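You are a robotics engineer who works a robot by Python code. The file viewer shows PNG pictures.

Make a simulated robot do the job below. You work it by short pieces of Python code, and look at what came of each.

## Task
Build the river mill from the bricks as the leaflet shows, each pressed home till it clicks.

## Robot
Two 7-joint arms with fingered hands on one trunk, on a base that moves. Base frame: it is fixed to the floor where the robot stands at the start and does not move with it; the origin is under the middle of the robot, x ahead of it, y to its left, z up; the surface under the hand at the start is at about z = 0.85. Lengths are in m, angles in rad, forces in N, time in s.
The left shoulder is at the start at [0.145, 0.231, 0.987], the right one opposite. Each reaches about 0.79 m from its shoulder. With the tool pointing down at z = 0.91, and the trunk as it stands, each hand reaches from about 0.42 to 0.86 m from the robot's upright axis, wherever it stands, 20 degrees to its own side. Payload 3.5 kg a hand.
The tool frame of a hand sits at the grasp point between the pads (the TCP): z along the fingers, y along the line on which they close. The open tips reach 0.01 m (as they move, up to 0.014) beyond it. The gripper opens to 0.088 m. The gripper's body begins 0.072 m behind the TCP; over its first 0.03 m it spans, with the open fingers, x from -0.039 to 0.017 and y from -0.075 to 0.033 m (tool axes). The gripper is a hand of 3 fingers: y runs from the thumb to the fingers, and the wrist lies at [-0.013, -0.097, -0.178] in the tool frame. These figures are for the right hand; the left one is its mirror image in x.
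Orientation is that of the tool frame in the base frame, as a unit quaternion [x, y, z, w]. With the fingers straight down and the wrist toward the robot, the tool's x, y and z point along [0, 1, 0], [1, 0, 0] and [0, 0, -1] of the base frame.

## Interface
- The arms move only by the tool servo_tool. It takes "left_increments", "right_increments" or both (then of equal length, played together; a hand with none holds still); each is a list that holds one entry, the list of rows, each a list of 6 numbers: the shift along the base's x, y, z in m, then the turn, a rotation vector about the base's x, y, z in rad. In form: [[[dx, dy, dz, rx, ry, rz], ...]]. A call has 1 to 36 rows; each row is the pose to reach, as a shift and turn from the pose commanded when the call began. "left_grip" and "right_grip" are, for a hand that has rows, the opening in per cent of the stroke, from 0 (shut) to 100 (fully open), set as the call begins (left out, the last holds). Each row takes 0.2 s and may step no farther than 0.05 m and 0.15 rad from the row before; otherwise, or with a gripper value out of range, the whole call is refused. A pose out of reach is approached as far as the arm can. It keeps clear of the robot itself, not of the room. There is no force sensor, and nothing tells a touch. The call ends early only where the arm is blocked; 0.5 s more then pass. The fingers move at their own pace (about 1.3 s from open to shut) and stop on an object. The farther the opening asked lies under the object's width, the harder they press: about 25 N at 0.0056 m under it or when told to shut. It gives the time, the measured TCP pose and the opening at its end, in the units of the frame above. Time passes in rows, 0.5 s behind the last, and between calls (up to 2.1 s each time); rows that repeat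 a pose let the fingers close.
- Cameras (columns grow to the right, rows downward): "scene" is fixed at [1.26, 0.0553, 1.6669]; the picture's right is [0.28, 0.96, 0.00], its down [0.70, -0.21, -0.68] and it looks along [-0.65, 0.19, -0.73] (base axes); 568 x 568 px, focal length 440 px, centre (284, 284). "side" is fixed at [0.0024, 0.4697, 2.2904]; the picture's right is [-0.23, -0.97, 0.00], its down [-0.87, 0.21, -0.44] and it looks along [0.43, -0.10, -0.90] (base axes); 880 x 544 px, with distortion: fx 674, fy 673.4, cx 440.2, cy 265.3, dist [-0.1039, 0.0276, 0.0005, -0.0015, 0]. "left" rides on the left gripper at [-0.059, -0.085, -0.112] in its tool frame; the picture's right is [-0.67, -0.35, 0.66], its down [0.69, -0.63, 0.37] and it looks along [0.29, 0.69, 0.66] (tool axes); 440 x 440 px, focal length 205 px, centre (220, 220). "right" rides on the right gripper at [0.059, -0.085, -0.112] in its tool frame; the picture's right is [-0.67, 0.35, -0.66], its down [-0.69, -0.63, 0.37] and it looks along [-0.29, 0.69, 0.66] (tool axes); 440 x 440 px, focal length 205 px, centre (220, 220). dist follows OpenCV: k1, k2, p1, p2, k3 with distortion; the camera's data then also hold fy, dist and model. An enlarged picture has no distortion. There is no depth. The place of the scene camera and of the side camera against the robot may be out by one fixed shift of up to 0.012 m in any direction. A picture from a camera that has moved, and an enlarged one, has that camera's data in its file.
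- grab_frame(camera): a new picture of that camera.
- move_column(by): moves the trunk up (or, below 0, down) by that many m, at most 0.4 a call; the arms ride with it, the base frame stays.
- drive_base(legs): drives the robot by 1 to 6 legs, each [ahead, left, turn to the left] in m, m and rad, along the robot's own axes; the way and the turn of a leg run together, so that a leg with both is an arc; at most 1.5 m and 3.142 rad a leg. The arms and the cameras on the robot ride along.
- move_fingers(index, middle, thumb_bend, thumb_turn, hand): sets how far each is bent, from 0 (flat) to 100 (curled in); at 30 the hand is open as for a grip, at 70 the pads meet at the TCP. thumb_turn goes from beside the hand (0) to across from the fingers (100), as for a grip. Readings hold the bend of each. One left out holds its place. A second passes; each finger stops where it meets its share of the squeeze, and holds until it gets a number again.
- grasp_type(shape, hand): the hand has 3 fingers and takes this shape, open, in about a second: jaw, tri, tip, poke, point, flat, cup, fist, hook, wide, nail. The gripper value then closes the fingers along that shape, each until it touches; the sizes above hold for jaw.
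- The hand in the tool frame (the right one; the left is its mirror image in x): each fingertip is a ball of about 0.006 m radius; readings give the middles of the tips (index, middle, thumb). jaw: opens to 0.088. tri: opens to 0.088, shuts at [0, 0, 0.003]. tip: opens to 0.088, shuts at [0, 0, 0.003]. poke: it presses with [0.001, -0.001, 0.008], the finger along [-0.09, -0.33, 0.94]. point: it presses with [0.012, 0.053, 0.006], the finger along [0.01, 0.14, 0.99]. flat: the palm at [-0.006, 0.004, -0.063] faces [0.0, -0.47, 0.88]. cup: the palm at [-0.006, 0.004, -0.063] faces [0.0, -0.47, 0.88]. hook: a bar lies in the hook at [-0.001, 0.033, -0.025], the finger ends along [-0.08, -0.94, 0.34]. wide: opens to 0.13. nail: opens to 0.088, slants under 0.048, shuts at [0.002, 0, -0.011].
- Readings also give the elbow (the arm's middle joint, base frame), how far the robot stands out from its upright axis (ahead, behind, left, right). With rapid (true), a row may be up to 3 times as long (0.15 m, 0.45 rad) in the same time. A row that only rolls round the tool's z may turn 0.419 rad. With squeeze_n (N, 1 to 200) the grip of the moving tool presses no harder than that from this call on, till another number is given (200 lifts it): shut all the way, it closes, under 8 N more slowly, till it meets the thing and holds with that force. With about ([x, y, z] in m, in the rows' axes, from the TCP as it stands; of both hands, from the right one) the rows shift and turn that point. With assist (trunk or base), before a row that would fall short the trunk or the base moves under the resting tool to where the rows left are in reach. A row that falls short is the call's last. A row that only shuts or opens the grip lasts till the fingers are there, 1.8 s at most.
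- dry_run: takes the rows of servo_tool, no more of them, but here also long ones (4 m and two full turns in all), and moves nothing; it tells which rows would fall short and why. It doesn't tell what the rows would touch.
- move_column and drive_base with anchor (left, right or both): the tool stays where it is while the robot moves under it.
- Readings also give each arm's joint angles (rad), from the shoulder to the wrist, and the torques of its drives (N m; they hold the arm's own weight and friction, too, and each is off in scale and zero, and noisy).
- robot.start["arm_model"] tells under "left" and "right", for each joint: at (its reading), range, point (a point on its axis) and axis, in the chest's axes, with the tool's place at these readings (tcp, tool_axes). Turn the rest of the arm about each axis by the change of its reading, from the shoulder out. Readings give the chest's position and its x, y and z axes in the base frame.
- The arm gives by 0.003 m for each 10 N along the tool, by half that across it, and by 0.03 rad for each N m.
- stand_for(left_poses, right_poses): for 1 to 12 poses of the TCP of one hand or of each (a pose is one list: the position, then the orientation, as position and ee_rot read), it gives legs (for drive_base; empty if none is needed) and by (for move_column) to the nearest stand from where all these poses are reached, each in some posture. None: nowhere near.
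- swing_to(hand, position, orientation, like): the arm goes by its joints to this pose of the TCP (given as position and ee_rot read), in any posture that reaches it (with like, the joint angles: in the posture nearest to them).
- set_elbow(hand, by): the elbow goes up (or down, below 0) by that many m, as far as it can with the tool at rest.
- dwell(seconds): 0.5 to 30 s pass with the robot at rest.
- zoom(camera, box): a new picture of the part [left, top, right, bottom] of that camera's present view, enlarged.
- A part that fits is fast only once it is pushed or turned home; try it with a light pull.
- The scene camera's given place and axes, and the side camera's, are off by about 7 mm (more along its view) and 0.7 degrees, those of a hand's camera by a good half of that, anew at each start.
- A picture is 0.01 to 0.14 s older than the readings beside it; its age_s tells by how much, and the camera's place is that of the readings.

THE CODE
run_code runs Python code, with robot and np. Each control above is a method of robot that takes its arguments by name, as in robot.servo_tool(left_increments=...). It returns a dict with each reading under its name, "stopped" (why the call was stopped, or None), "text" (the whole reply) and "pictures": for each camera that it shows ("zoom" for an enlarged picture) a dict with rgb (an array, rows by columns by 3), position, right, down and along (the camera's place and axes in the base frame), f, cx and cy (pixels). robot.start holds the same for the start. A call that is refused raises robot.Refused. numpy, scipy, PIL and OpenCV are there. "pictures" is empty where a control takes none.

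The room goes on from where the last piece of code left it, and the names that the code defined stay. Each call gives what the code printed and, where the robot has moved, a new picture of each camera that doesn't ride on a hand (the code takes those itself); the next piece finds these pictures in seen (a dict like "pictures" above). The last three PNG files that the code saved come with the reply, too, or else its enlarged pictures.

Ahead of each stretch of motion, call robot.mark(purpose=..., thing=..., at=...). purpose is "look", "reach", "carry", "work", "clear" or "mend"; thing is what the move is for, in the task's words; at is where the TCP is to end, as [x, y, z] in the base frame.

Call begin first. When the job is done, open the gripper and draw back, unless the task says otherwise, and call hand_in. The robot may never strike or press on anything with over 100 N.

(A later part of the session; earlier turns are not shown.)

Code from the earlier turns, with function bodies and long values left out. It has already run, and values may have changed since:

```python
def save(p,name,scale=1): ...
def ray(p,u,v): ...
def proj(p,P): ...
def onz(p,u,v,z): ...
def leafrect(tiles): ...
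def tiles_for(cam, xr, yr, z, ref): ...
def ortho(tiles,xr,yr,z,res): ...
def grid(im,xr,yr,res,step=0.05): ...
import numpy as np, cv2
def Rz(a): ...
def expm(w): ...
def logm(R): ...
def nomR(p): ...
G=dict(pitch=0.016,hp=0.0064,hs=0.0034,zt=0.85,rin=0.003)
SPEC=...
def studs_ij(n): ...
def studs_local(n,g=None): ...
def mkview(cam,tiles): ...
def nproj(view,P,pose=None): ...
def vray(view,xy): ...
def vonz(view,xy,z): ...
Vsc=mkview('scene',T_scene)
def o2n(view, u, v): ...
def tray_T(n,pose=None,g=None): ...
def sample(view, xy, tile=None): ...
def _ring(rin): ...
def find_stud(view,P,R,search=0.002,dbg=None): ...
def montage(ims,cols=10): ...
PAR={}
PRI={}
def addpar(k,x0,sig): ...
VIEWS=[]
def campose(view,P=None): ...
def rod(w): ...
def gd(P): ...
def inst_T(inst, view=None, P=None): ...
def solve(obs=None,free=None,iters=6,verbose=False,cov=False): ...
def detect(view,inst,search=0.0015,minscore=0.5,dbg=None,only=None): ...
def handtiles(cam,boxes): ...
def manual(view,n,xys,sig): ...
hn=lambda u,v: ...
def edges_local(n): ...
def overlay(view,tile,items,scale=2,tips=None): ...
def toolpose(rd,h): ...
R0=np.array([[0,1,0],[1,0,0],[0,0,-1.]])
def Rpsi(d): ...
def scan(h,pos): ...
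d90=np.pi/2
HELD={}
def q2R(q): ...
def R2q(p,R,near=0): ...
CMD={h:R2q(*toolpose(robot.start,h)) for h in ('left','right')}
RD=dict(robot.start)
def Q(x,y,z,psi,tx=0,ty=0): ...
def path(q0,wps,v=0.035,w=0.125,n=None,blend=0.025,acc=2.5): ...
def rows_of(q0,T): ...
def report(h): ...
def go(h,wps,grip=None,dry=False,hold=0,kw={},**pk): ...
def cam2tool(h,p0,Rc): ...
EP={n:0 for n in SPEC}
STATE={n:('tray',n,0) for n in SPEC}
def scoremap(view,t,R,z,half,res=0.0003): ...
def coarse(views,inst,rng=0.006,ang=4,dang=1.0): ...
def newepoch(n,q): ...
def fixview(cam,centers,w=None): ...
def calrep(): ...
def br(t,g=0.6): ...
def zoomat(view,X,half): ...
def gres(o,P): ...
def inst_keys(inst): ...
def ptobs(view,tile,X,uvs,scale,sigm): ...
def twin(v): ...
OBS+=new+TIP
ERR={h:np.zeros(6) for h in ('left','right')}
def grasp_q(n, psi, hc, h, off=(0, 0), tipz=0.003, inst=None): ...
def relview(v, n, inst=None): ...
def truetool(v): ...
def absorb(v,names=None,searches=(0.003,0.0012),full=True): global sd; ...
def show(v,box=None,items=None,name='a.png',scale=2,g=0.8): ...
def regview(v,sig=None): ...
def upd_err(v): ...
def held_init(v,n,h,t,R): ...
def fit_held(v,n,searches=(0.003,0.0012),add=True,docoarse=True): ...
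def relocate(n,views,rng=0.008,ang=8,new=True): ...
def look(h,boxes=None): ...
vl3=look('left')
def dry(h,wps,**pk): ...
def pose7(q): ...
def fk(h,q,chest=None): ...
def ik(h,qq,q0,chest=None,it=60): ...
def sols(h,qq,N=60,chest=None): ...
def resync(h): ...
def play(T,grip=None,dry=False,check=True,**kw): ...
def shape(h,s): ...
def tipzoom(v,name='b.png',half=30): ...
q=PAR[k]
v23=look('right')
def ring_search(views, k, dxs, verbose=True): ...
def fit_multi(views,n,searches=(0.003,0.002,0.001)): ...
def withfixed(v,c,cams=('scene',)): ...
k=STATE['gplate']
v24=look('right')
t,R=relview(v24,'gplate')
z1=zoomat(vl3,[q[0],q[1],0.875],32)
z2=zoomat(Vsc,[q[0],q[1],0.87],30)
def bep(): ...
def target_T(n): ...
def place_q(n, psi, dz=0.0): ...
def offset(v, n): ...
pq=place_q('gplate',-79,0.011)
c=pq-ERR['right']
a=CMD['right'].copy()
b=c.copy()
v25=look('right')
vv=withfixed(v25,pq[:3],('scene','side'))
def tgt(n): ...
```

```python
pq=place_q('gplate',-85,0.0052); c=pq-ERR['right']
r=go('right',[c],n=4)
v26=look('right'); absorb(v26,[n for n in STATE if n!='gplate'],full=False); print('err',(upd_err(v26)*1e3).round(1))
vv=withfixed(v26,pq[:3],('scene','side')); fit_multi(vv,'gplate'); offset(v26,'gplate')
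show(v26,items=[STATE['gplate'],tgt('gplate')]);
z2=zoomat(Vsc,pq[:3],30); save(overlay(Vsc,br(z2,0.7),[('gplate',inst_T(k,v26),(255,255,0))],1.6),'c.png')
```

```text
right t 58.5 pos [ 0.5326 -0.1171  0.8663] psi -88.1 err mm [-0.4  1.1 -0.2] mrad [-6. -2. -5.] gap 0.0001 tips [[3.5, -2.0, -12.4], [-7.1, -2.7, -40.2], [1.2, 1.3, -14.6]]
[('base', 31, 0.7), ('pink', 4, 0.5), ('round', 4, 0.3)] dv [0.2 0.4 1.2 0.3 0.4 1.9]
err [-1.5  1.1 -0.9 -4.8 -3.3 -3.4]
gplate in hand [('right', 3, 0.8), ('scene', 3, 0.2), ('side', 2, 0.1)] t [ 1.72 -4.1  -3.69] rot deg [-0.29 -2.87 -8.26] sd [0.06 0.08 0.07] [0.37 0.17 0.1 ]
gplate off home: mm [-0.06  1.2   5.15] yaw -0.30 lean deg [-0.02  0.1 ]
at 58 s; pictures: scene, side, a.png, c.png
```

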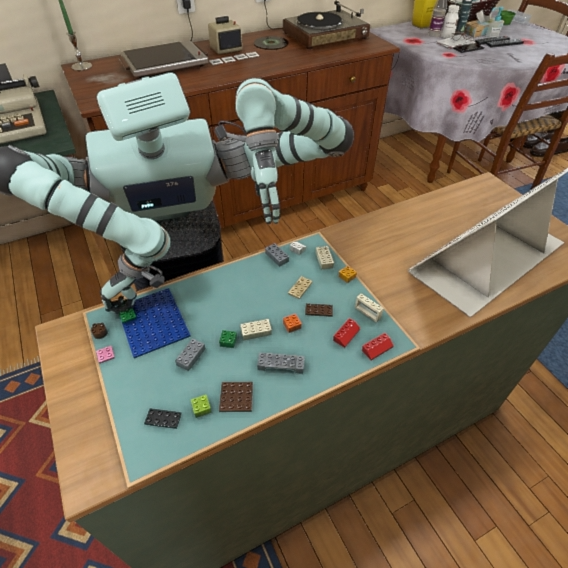

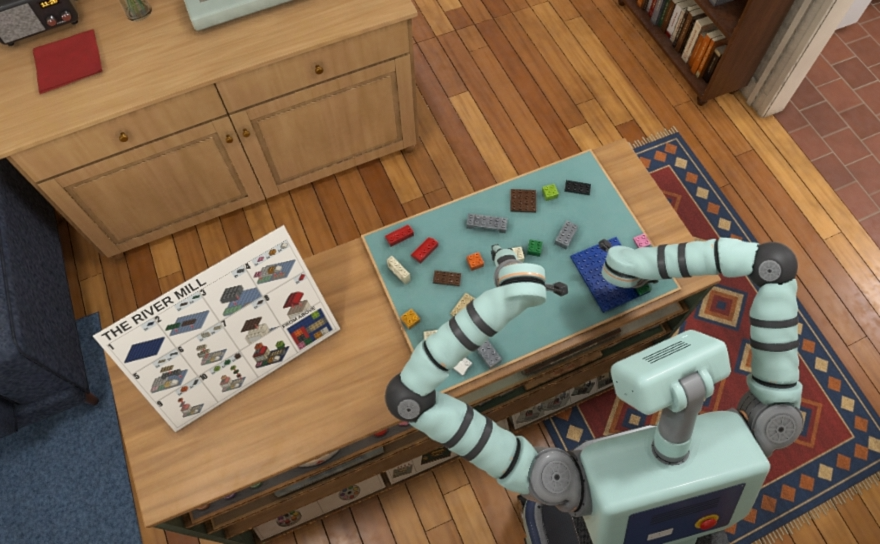

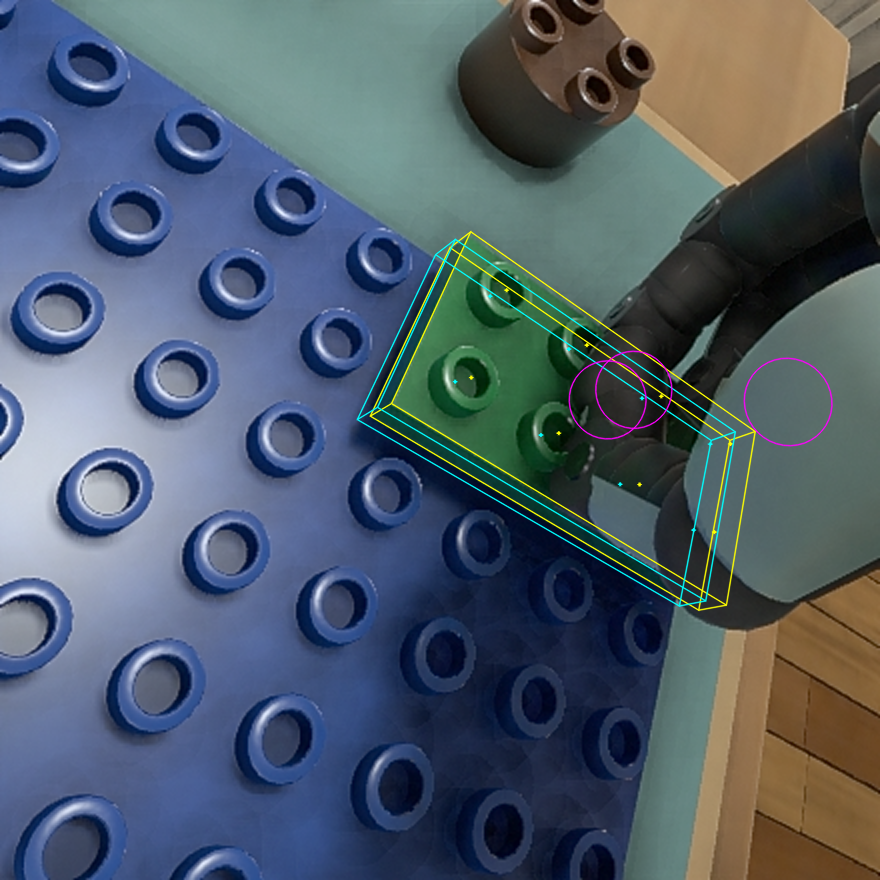

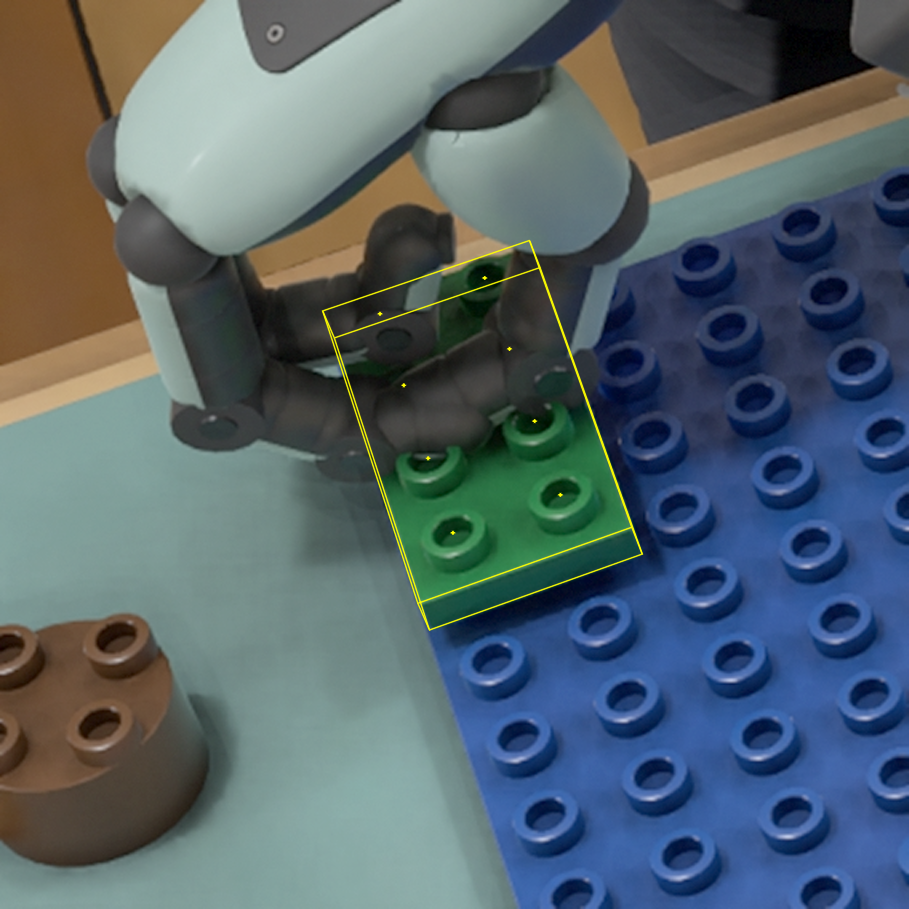

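```python
robot.mark(purpose='work',thing='green 2x4 plate',at=place_q('gplate',-85)[:3].tolist())
c=place_q('gplate',-85,0)-ERR['right']; dz=lambda z:np.array([0,0,z,0,0,0])
r=play({'right':np.array([c+dz(0.0045),c+dz(0.003),c+dz(0.001),c+dz(-0.001)])}); print(RD['right_joint torques'])
def status(h,n,cams=('scene','side'),show_=True):
    v=look(h); absorb(v,[m for m in STATE if m!=n and STATE[m][0]!='hand'],full=False); print('err',((R2q(*truetool(v),near=CMD[h][5])-CMD[h])*1e3).round(1))
    t0=target_T(n)[0]; vv=withfixed(v,t0+[0,0,0.008],cams); fit_multi(vv,n); o=offset(v,n)
    if show_:
        z2=zoomat(Vsc,t0+[0,0,0.008],30); b=overlay(Vsc,br(z2,0.7),[tgt(n)],1.55)
        save(np.hstack([show(v,items=[tgt(n)],name=None),b[:880,:880]]),'a.png',0.8)
    return v,o
v27,o=status('right','gplate')
```

```text
right t 59.7 pos [ 0.533  -0.1213  0.8645] psi -87.7 err mm [-0.3 -1.9  4.2] mrad [-6. -2. -4.] gap 0.0001 tips [[4.7, -5.3, -13.8], [-6.9, -3.9, -44.1], [-0.5, 4.9, -16.8]]
[9.25, -1.1, 4.72, -1.86, 0.46, -0.19, 0.07]
[('base', 29, 0.9), ('pink', 4, 9.1), ('round', 4, 4.6)] dv [-0.2 -0.9  1.6  2.2 -2.  -3.7]
err [-1.5 -0.9  2.5  0.4 -5.6 -4.9]
gplate in hand [('right', 3, 1.6), ('scene', 3, 3.9), ('side', 2, 0.6)] t [ 2.16 -6.48 -3.34] rot deg [-5.15 -0.98 -8.77] sd [0.13 0.1  0.13] [0.47 0.44 0.2 ]
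gplate off home: mm [0.47 0.31 2.18] yaw 0.35 lean deg [-1.7   4.72]
at 60 s; pictures: scene, side, a.png
```

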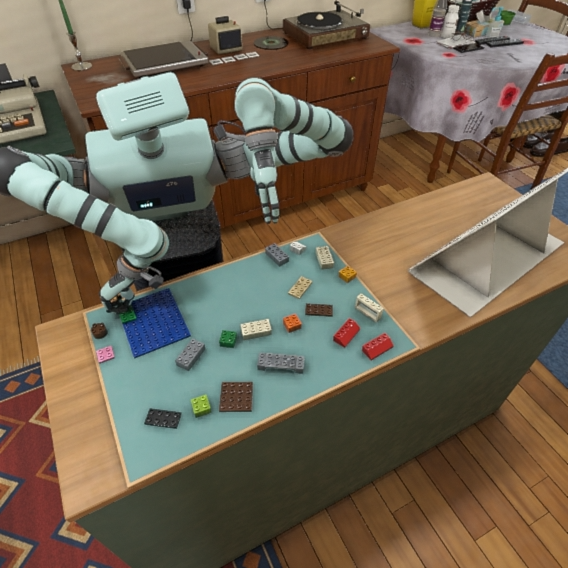

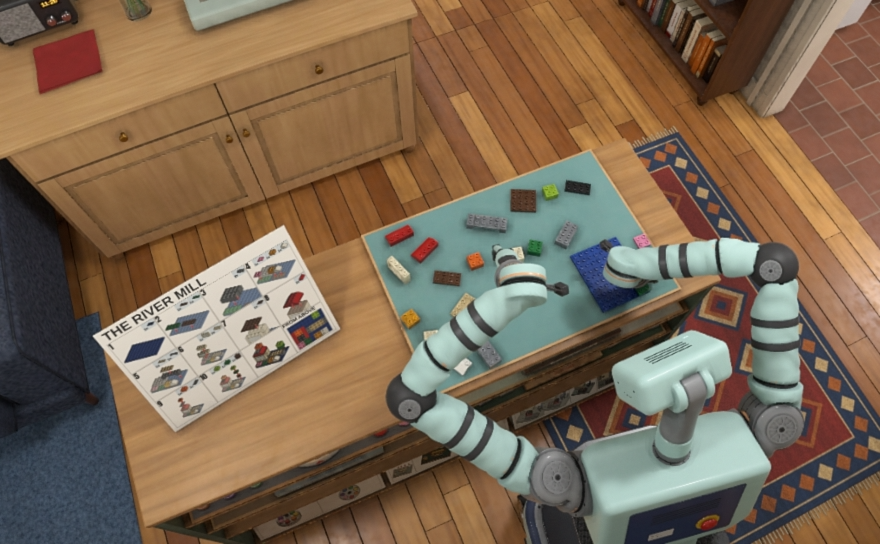

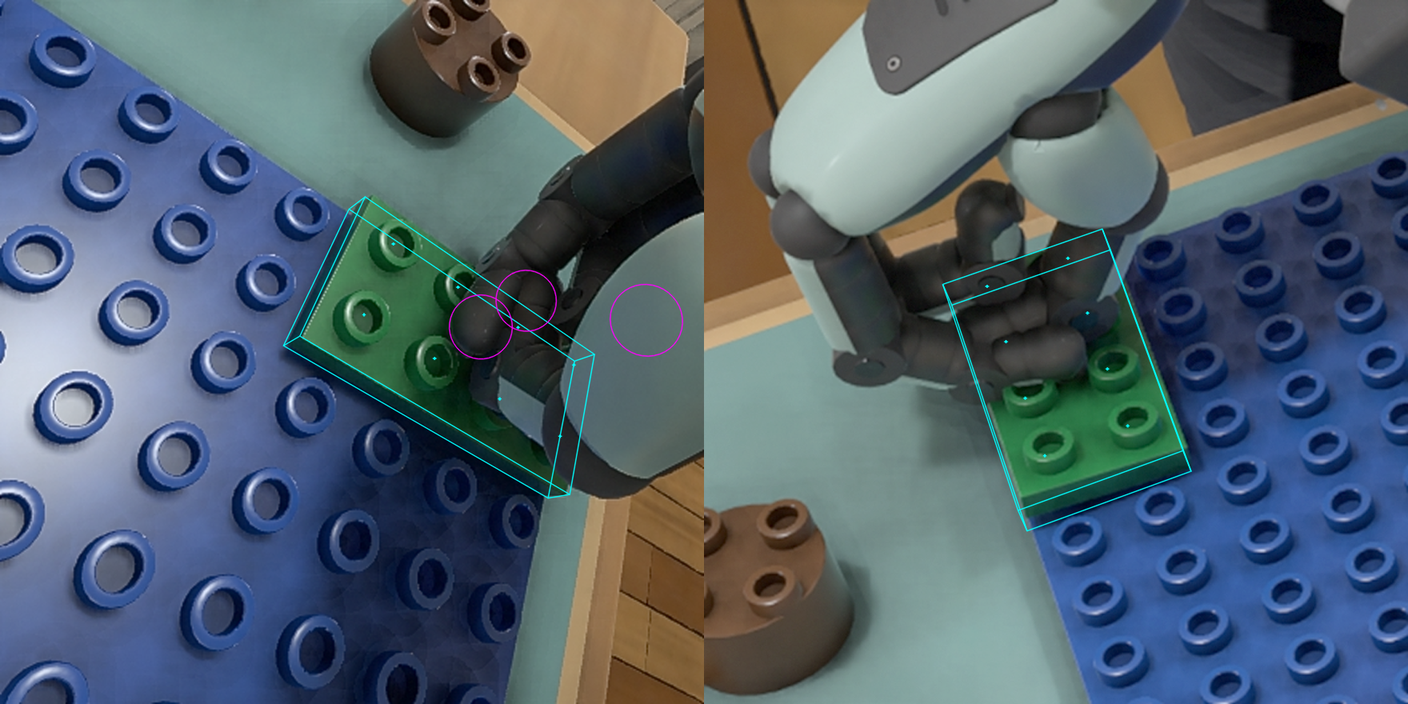

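```python
OBS[:]=[o for o in OBS if o['view']!=v27['id']]
def loose(): return [n for n in STATE if STATE[n][0]=='tray' and n!='base']
def built(): return ['base']+[n for n in STATE if STATE[n][0]=='on']
def new_base():
    k=newepoch('base',PAR[STATE['base']])
    for n in STATE:
        if STATE[n][0]=='on': STATE[n]=('on',n,k[2])
    return k
def base_check(thr=0.00012):
    # scene-camera check of the base; a new epoch if it has moved
    t,R=inst_T(STATE['base']); V=fixview('scene',[t+R@[a,b,0.01] for a,b in ((-0.035,0),(0.035,0))]); old=PAR[STATE['base']].copy(); oldS=dict(STATE); k=new_base()
    b=coarse([V],k,0.006,3,0.5); PAR[k]+=np.r_[(R@[b[1],b[2],0])[:2],b[3]]
    for s in (0.0015,0.0008):
        ob=[o for n in built() for o in [detect(V,STATE[n],s)] if o]; solve([o for o in ob if o['inst']==k],free=lambda kk:kk==k)
    d=PAR[k]-old; moved=np.hypot(d[0],d[1])+abs(d[2])*0.06>thr
    print('base moved mm',(d[:2]*1e3).round(2),'deg %.2f'%np.degrees(d[2]),'n',len(ob[0]['idx']),'NEW' if moved else 'same')
    if moved: OBS.append(ob[0])
    else: STATE.update(oldS)
    return V
base_check()
PAR[('dv',v27['id'])][:]=0; absorb(v27,[m for m in STATE if m!='gplate'],full=False); print('err',((R2q(*truetool(v27),near=CMD['right'][5])-CMD['right'])*1e3).round(1))
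vv=withfixed(v27,target_T('gplate')[0]+[0,0,0.008],('scene','side')); fit_multi(vv,'gplate'); o=offset(v27,'gplate')
t,R=relview(v27,'gplate'); print('tips in plate frame',((v27['tips']-t)@R*1e3).round(1))
z2=zoomat(Vsc,target_T('gplate')[0],24); save(br(z2,0.55),'a.png',1.8)
z1=zoomat(vl3,target_T('gplate')[0],28); save(br(z1,0.7),'b.png',2)
```

```text
base moved mm [0.02 0.63] deg 0.18 n 72 NEW
[('base', 29, 0.6), ('pink', 4, 0.1), ('round', 4, 0.4)] dv [-0.3  0.1  1.5 -0.8 -2.1 -0.6]
err [-1.3 -0.3  2.6 -2.4 -5.6 -1.7]
gplate in hand [('right', 3, 0.8), ('scene', 3, 1.6), ('side', 2, 0.6)] t [ 1.82 -5.96 -3.11] rot deg [-5.57 -1.6  -8.71] sd [0.1  0.09 0.11] [0.4  0.36 0.16]
gplate off home: mm [ 0.04 -0.1   2.03] yaw 0.26 lean deg [-1.02  5.26]
tips in plate frame [[-2.3  2.1 10.6]
 [10.5  4.6 40.4]
 [ 4.5 11.6 12.5]]
at 60 s; pictures: a.png, b.png
```

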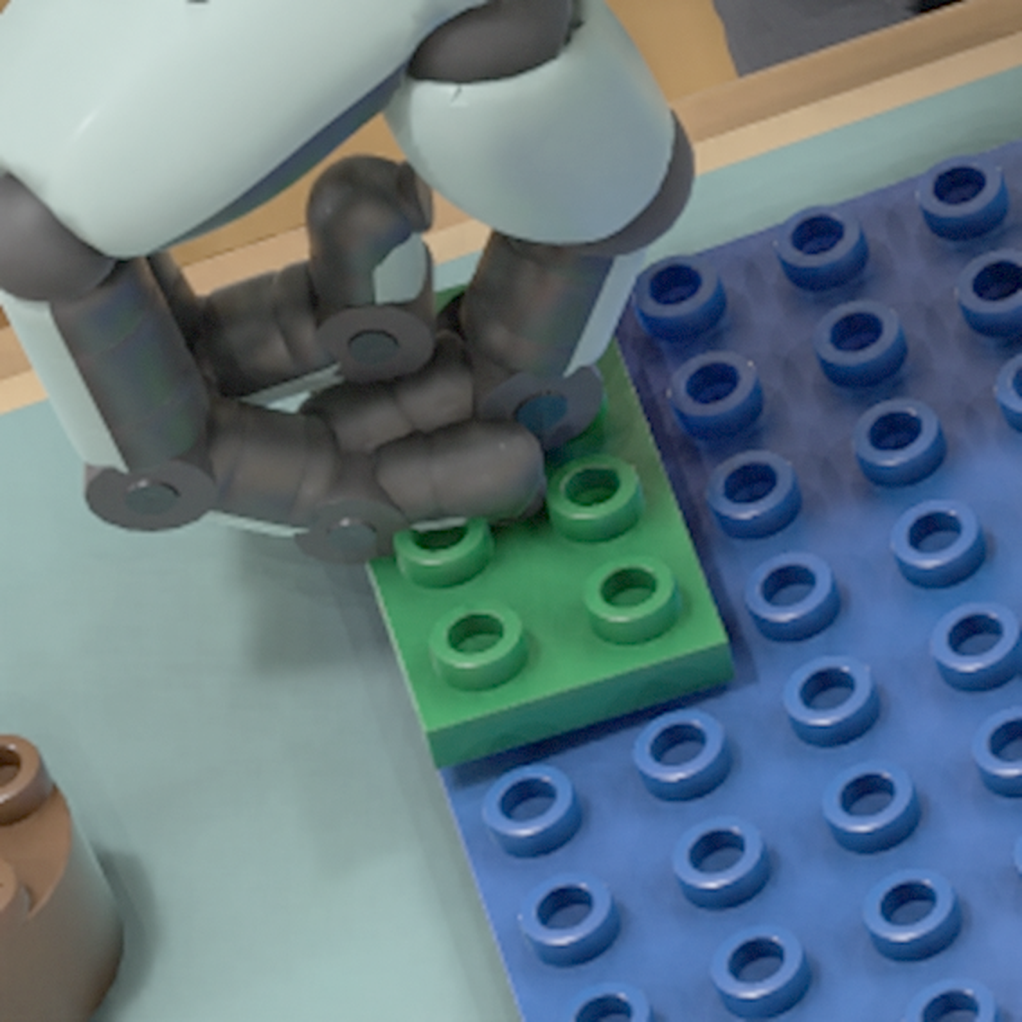

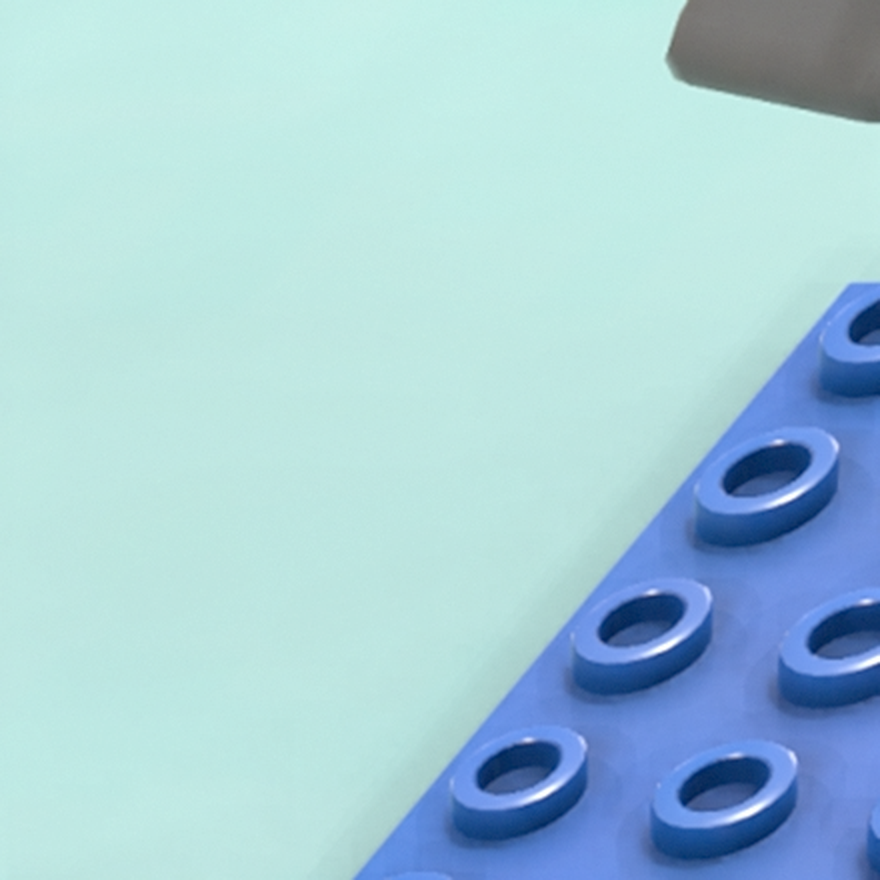

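```python
c=CMD['right'].copy()
robot.mark(purpose='clear',thing='green 2x4 plate',at=(c[:3]+[0,0,0.004]).tolist())
r=play({'right':np.array([c+dz(0.002),c+dz(0.0035),c+dz(0.004),c+dz(0.004),c+dz(0.004)])},{'right':50},squeeze_n=5); print(RD['right_joint torques'])
base_check()
def as_free(n,t=None,R=None):
    if t is None: t,R=target_T(n)
    EP[n]+=1; k=('free',n,EP[n]); qq=R2q(t,R@R0); addpar(k,qq,[0.01]*3+[0.2]*3); STATE[n]=k; return k
def fit_free(views,n,zs=(0,0.002,0.0034)):
    k=STATE[n]; base=PAR[k].copy(); best=None
    for z in zs:
        PAR[k][:]=base+dz(z); b=coarse(views,k,0.005,6,1.5)
        if best is None or b[0]>best[0][0]: best=(b,z)
    b,z=best; PAR[k][:]=base+dz(z); R=inst_T(k)[1]; PAR[k][:3]+=R@[b[1],b[2],0]; PAR[k][5]+=b[3]
    for s in (0.003,0.002,0.001):
        ob=[o for V in views for o in [detect(V,k,s)] if o]
        if not ob: print('no studs found'); return None
        s_=solve(ob,free=lambda kk:kk==k,iters=10)
    print(n,'score %.2f'%b[0],[(VIEWS[o['view']]['cam'],len(o['idx']),float(np.abs(gres(o,PAR)).max().round(1))) for o in ob],'sd z %.2f'%(s_[k][2]*1e3))
    return offset(views[0],n)
v28=look('right'); absorb(v28,[m for m in STATE if m!='gplate'],full=False); print('err',((R2q(*truetool(v28),near=CMD['right'][5])-CMD['right'])*1e3).round(1))
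as_free('gplate'); vv=withfixed(v28,target_T('gplate')[0]+[0,0,0.008],('scene','side')); fit_free(vv,'gplate')
z2=zoomat(Vsc,target_T('gplate')[0],30); save(br(z2,0.55),'a.png',1.6)
```

```text
right t 60.8 pos [ 0.5337 -0.1192  0.8641] psi -87.5 err mm [ 0.4  0.2 -0.2] mrad [-6. -2.  0.] gap 0.0449 tips [[-1.5, 28.4, -9.8], [-8.1, -2.5, -39.7], [0.1, -28.9, -10.9]]
[11.85, 1.29, 4.22, -3.59, -0.22, 0.27, 0.13]
base moved mm [0.05 0.19] deg -0.03 n 68 NEW
[('base', 26, 0.7), ('pink', 4, 0.4), ('round', 4, 0.5)] dv [-1.6 -0.4  0.1  0.8 -0.1  0.1]
err [-1.3  1.6 -1.5 -4.9 -4.3 -0.3]
gplate score 0.96 [('right', 5, 1.6), ('scene', 6, 0.7), ('side', 2, 0.5)] sd z 0.06
gplate off home: mm [-0.   -0.09  1.22] yaw 0.11 lean deg [-0.55  2.38]
at 61 s; pictures: scene, side, a.png
```

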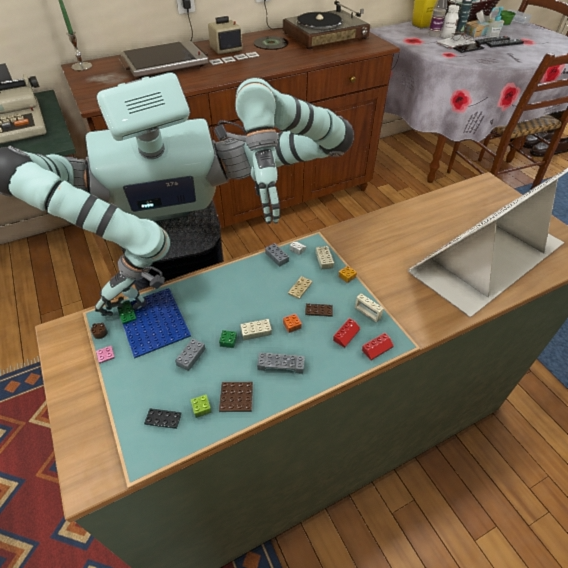

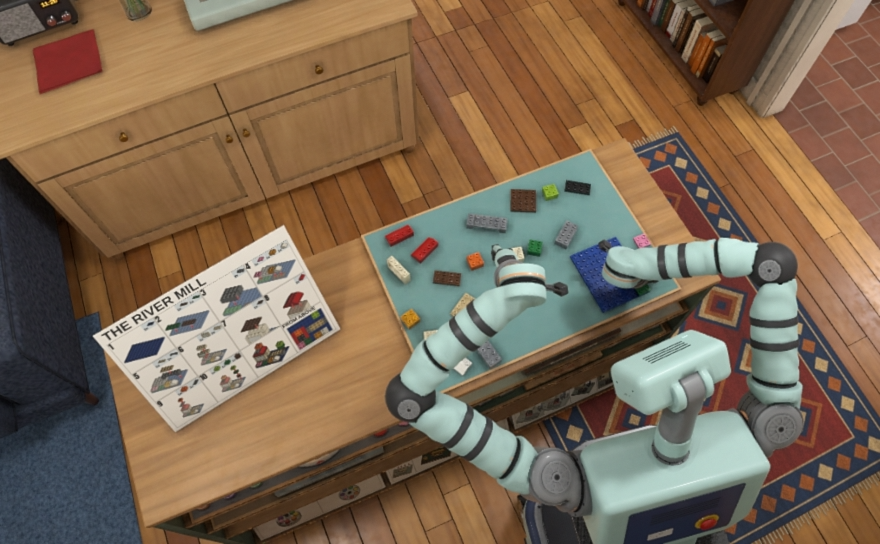

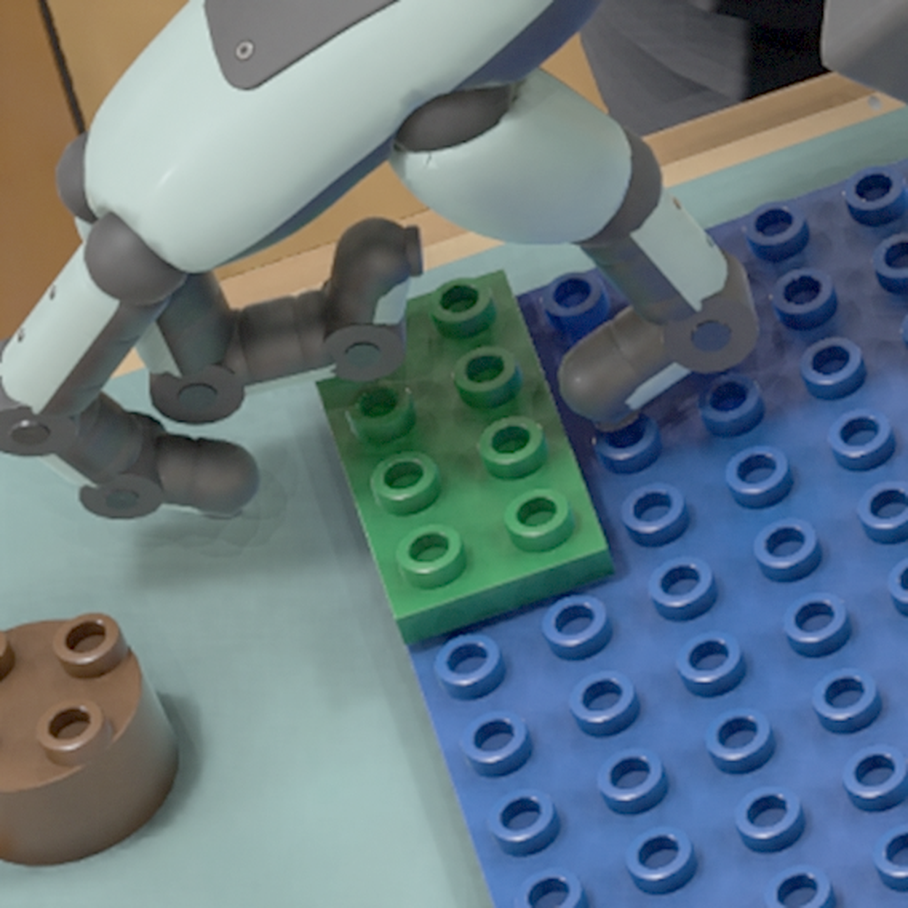

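```python
t0,R0_=target_T('gplate'); ERR['right']=np.array([-1.3,1.2,-1.2,-4.9,-4.3,-0.3])*1e-3
pc=Q(t0[0],t0[1],t0[2],-79)-ERR['right']
robot.mark(purpose='work',thing='green 2x4 plate',at=t0.tolist())
r=go('right',[pc+dz(0.012)],n=3)
r=play({'right':np.array([pc+dz(z) for z in (0.012,0.012,0.011,0.007,0.003,0.0,-0.003,-0.0055,-0.0055)])},{'right':6}); print(RD['right_joint torques'])
base_check()
v29=look('right'); absorb(v29,[m for m in STATE if m!='gplate'],full=False); print('err',((R2q(*truetool(v29),near=CMD['right'][5])-CMD['right'])*1e3).round(1))
as_free('gplate'); vv=withfixed(v29,target_T('gplate')[0]+[0,0,0.008],('scene','side')); fit_free(vv,'gplate')
t,R=relview(v29,'gplate'); print('tips in plate frame',((v29['tips']-t)@R*1e3).round(1))
z2=zoomat(Vsc,target_T('gplate')[0],30); save(br(z2,0.55),'a.png',1.6)
```

```text
right t 61.9 pos [ 0.5356 -0.1145  0.8765] psi -79.1 err mm [ 0.9  0.2 -0.9] mrad [-3. -0. -2.] gap 0.0443 tips [[-1.5, 28.4, -9.8], [-8.1, -2.5, -39.7], [0.1, -28.9, -10.9]]
right t 65.4 pos [ 0.5329 -0.1141  0.8656] psi -79.1 err mm [-1.8  0.6  5.7] mrad [-1. -8. -2.] gap 0.0081 tips [[3.1, 6.3, -14.0], [-6.9, -2.7, -43.3], [2.1, -6.3, -15.2]]
[5.76, 0.0, 1.84, -1.63, 0.28, -0.7, 0.07]
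base moved mm [0.05 0.02] deg 0.01 n 70 same
[('base', 33, 0.6), ('pink', 4, 0.2), ('round', 4, 0.5)] dv [-0.6 -0.8  0.8  0.3 -1.1  0.3]
err [ -2.1   1.4   5.2   1.6 -11.1  -1.8]
gplate score 0.81 [('right', 2, 0.2), ('scene', 3, 0.4), ('side', 1, 0.3)] sd z 0.08
gplate off home: mm [-0.   -0.07 -0.02] yaw 0.06 lean deg [0.21 0.13]
tips in plate frame [[ 2.2 -6.  14.9]
 [-8.1  2.8 44.2]
 [ 1.2  6.6 16.2]]
at 65 s; pictures: scene, side, a.png
```

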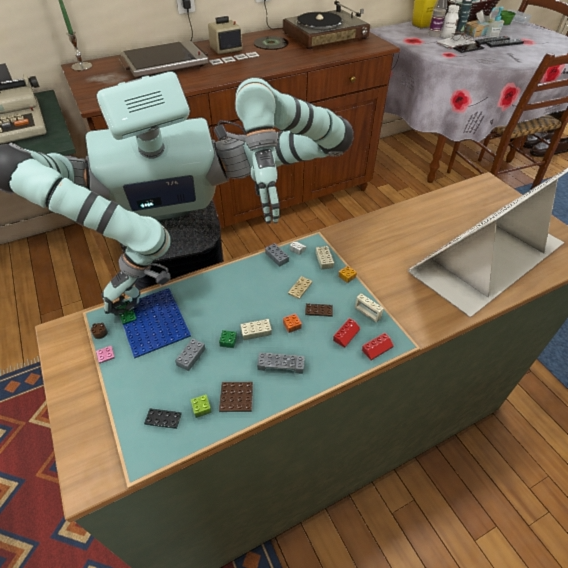

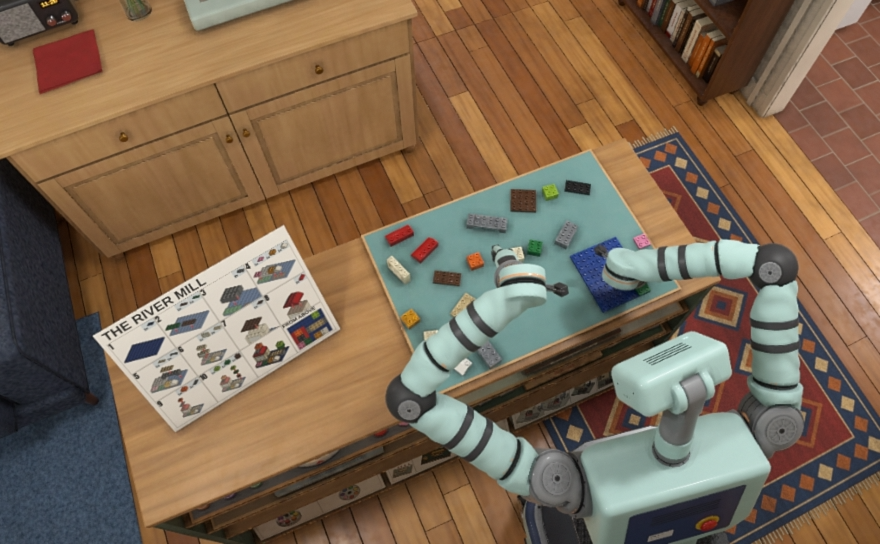

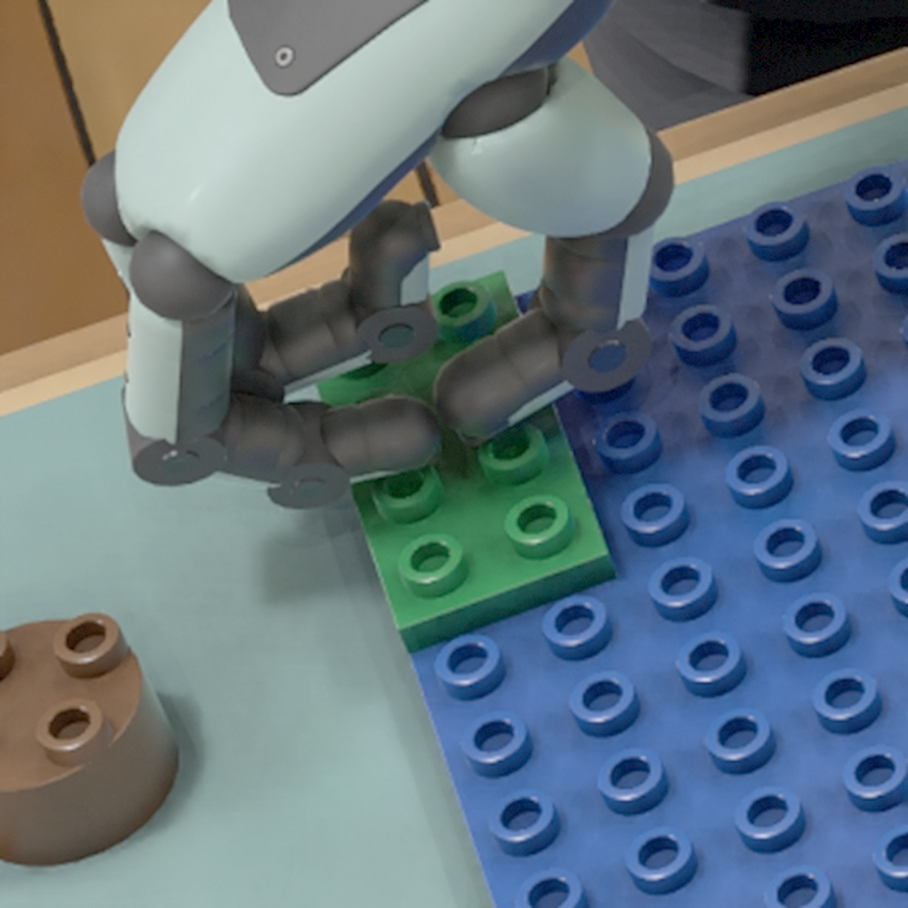

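```python
STATE['gplate']=('on','gplate',bep())
gq=grasp_q('gray1',-43,0.0105,'right'); ERR['right']=np.array([-1.0,0.8,-1.2,-1,-4,-3])*1e-3; c=gq-ERR['right']
robot.mark(purpose='reach',thing='grey 2x4 brick',at=gq[:3].tolist())
a=CMD['right']+dz(0.035)
r=go('right',[a,c+[-0.01,-0.005,0.055,0,0,0],c+dz(0.042)],v=0.03,blend=0.015)
shape('right','jaw')
v30=look('right'); absorb(v30,[m for m in STATE if m!='gray1'],full=False); print('err',(upd_err(v30)*1e3).round(1))
vs=fixview('scene',[inst_T(STATE['gray1'])[0]]); old=PAR[STATE['gray1']].copy(); relocate('gray1',[v30,vs]); print(PAR[STATE['gray1']]-old)
as_free('gplate'); fit_free([fixview('scene',[target_T('gplate')[0]]),fixview('side',[target_T('gplate')[0]])],'gplate',(0,)); STATE['gplate']=('on','gplate',bep())
show(v30);
```

```text
right t 68.0 pos [0.6926 0.0117 0.914 ] psi -43.3 err mm [-0.9 -0.7 -0.5] mrad [-3. -5. -6.] gap 0.0053 tips [[2.8, 8.3, -10.2], [-6.8, -3.4, -40.0], [2.2, -9.1, -12.0]]
right t 68.9 pos [0.6928 0.0115 0.9137] psi -43.3 err mm [-0.7 -0.9 -0.8] mrad [-2. -7. -6.] gap 0.0785 tips [[3.7, 50.3, 1.2], [-8.4, 42.3, 3.6], [1.5, -46.8, 2.1]]
[('base', 44, 0.3), ('gplate', 1, 0.5), ('pink', 4, 1.0), ('big', 16, 0.3), ('black', 3, 0.6), ('lime', 4, 0.6), ('green', 3, 1.1)] dv [-0.3 -1.3  0.5  0.1  0.3 -0.3]
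err [-2.  -0.7 -2.1 -0.7 -5.3 -7.9]
gray1 coarse [1.3863 0.     0.     0.    ] [('right', 8, np.float64(0.2)), ('scene', 7, np.float64(0.3))] [ 0.6918  0.0124 -0.753 ]
[-5.23021931e-05  1.46843643e-05  9.20302895e-05]
gplate score 1.36 [('scene', 8, 0.6), ('side', 8, 0.7)] sd z 0.05
gplate off home: mm [ 0.09 -0.07  0.01] yaw 0.07 lean deg [0.   0.09]
at 76 s; pictures: scene, side, a.png
```

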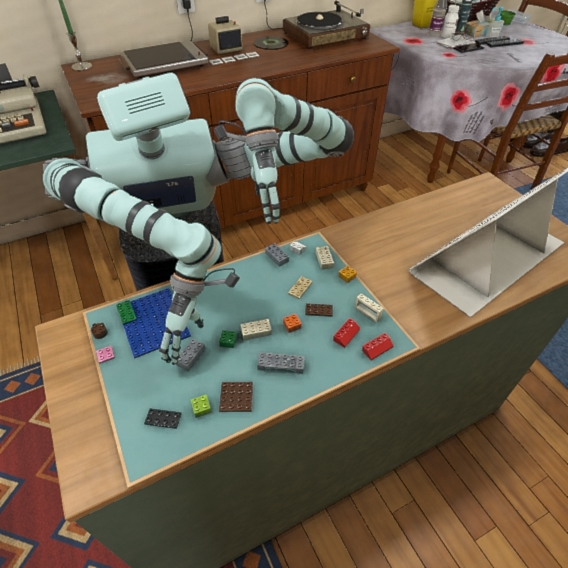

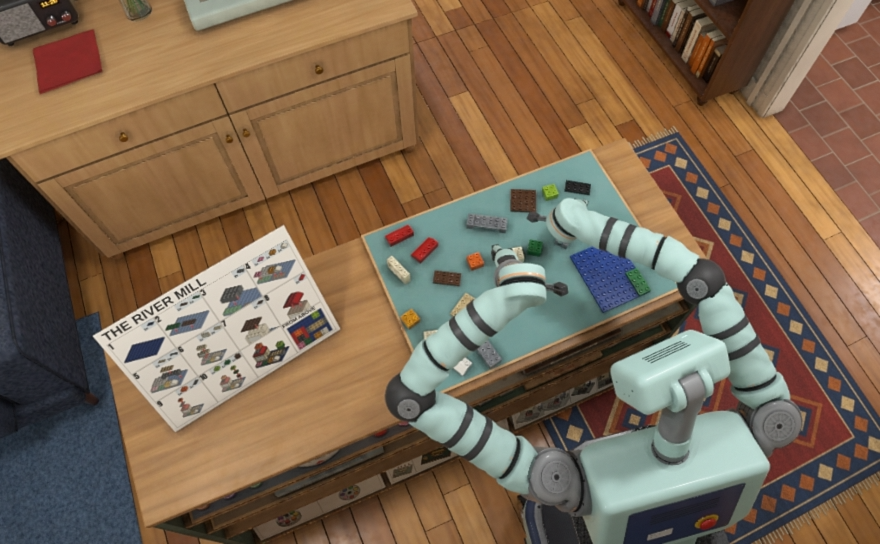

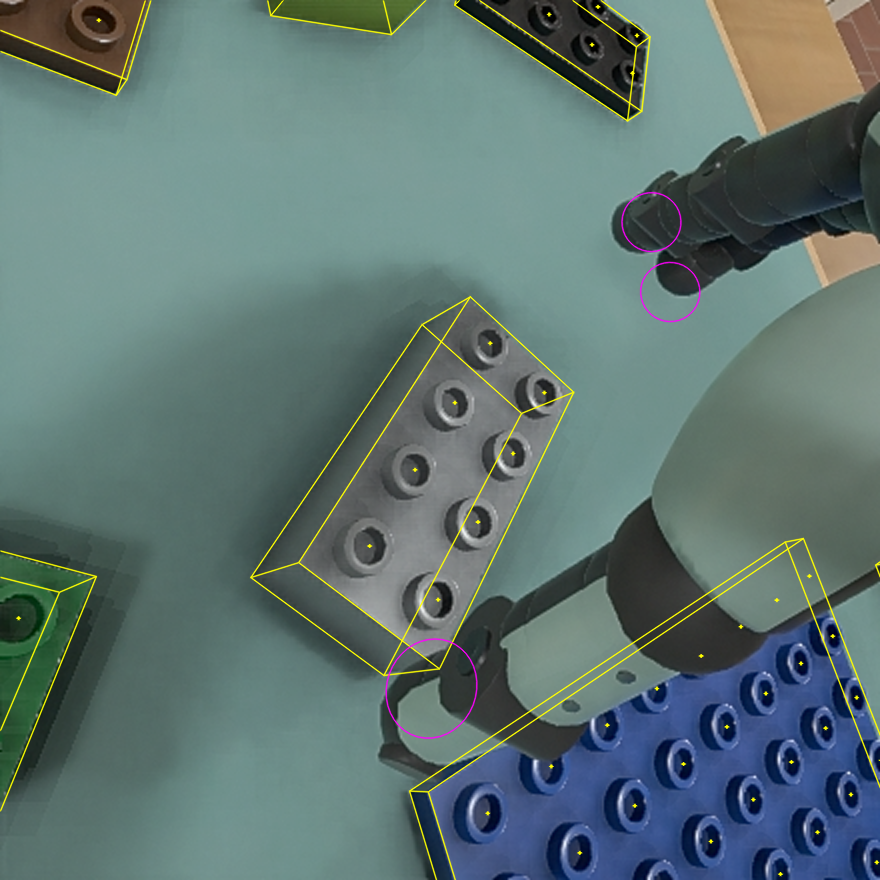

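```python
ERR['right'][2]=-0.0013
gq=grasp_q('gray1',-43,0.0105,'right'); c=gq-ERR['right']
r=go('right',[c],grip=84,v=0.015)
r=go('right',[c],grip=0,n=1,kw=dict(squeeze_n=6)); print(RD['right_joint torques'])
v31=look('right'); absorb(v31,[m for m in STATE if m!='gray1'],full=False); print('err',(upd_err(v31)*1e3).round(1))
t,R=relview(v31,'gray1'); kk=STATE['gray1']; held_init(v31,'gray1','right',t,R); vv=withfixed(v31,gq[:3]); ring_search(vv,STATE['gray1'],[np.zeros(6)]); fit_multi(vv,'gray1')
def tipsin(v,n): t,R=relview(v,n); print('tips in part frame',((v['tips']-t)@R*1e3).round(1).tolist(),'part z over mat %.1f'%((inst_T(STATE[n],v)[0][2]-G['zt'])*1e3))
tipsin(v31,'gray1'); tipzoom(v31)
```

```text
right t 80.0 pos [0.6949 0.013  0.8719] psi -42.9 err mm [ 0.5 -0.9 -0.7] mrad [-4. -7. -3.] gap 0.0757 tips [[5.8, 43.1, 3.2], [-9.1, 43.2, 3.5], [0.6, -43.3, 3.4]]
right t 81.5 pos [0.6943 0.0113 0.8741] psi -42.9 err mm [-0.1 -2.6  1.5] mrad [-6. -8. -3.] gap 0.0559 tips [[5.0, 30.2, 2.7], [-9.2, 30.5, 3.7], [-0.1, -39.2, 1.6]]
[13.99, 3.11, 3.73, -3.39, 0.21, 0.22, 0.11]
[('base', 28, 0.4), ('big', 16, 0.4), ('black', 5, 0.6), ('lime', 4, 0.7), ('green', 2, 1.9)] dv [ 0.1  0.3 -0.  -0.4 -1.1 -0.2]
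err [-0.9 -1.2 -0.1 -2.1 -7.2 -3.6]
search [ 1.015  -0.0021  0.      0.    ] [0. 0. 0. 0. 0. 0.]
gray1 in hand [('right', 7, 0.7), ('scene', 6, 0.9)] t [-1.57 -3.29 14.87] rot deg [-0.08  0.01  0.58] sd [0.1  0.05 0.04] [0.13 0.25 0.08]
tips in part frame [[33.4, 7.1, 12.2], [33.9, -7.1, 11.2], [-35.9, 0.9, 13.2]] part z over mat -0.2
at 81 s; pictures: scene, side, b.png
```

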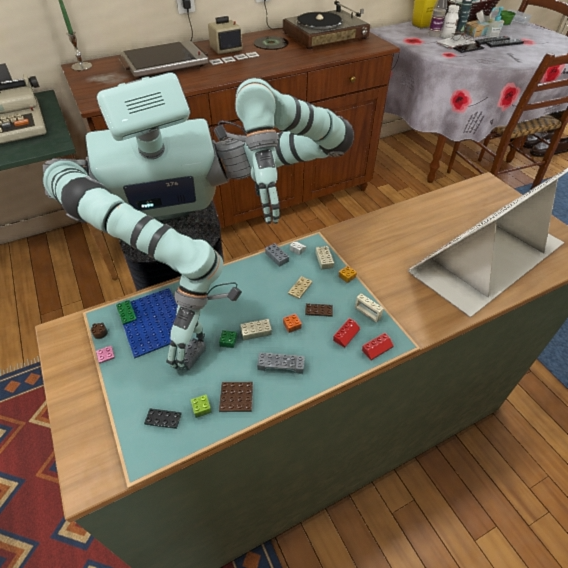

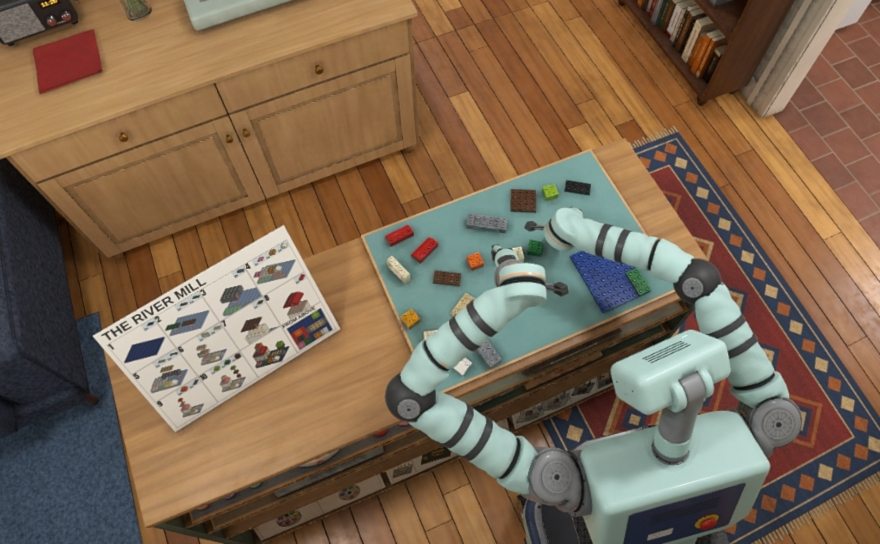

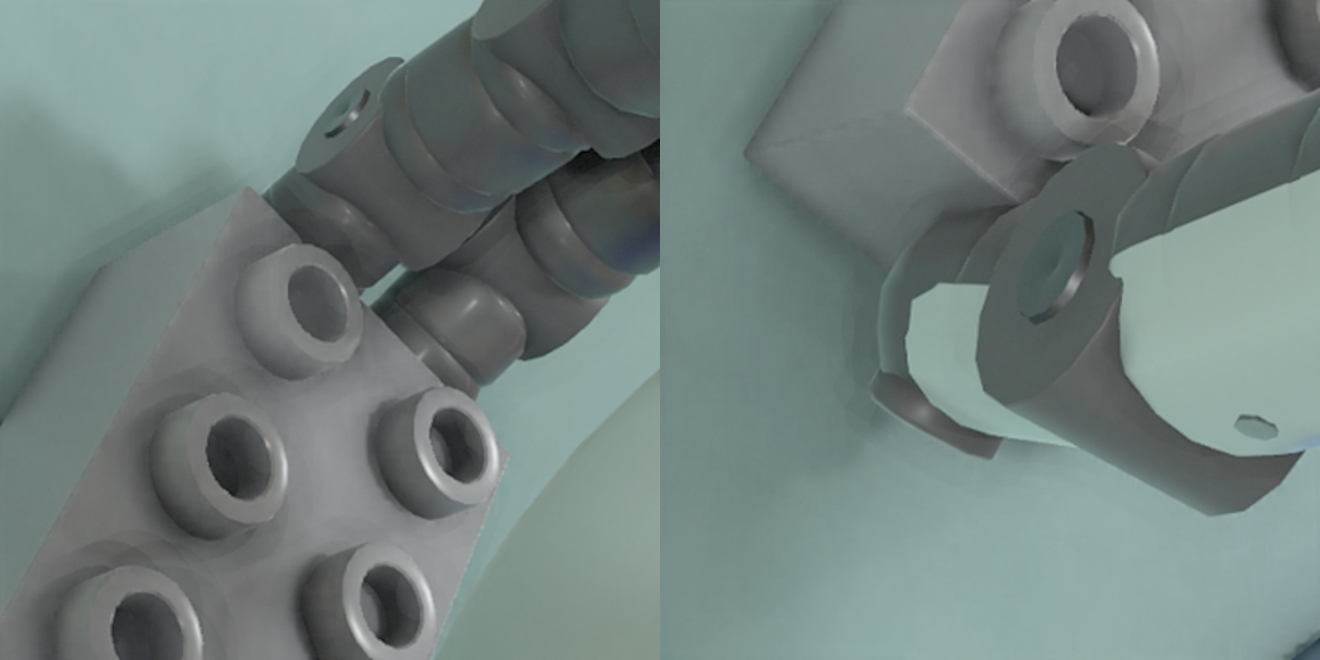

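```python
robot.mark(purpose='carry',thing='grey 2x4 brick',at=(gq[:3]+[0,0,0.03]).tolist())
r=go('right',[CMD['right']+dz(0.03)],v=0.012); print(RD['right_joint torques'])
v32=look('right'); absorb(v32,[m for m in STATE if m!='gray1'],full=False); print('err',(upd_err(v32)*1e3).round(1))
vv=withfixed(v32,gq[:3]+[0,0,0.03]); ring_search(vv,STATE['gray1'],[np.array([0,0,z,0,0,0]) for z in (0,0.002,0.004)]); fit_multi(vv,'gray1'); tipsin(v32,'gray1'); show(v32,items=[STATE['gray1']]);
```

```text
right t 83.2 pos [0.6953 0.0135 0.9021] psi -42.9 err mm [ 0.9 -0.4 -0.5] mrad [-4. -7. -3.] gap 0.0445 tips [[4.8, 8.1, 3.0], [-9.4, 30.9, 3.0], [-0.1, -39.2, 1.6]]
[15.29, 4.92, 3.01, -4.25, -0.39, 0.01, 0.2]
[('base', 46, 0.4), ('pink', 1, 1.2), ('big', 16, 0.4), ('black', 3, 0.8), ('lime', 4, 0.4), ('green', 3, 1.5)] dv [ 0.4 -0.8  1.2  1.6 -0.5  0.7]
err [-0.5 -0.1 -1.1 -0.4 -4.8 -3.4]
search [ 0.1094  0.0045 -0.0021 -0.1047] [0.    0.    0.004 0.    0.    0.   ]
no studs found
tips in part frame [[5.8, 9.3, 15.9], [30.2, -2.1, 15.9], [-40.5, -1.2, 17.2]] part z over mat 24.9
at 85 s; pictures: scene, side, a.png
```

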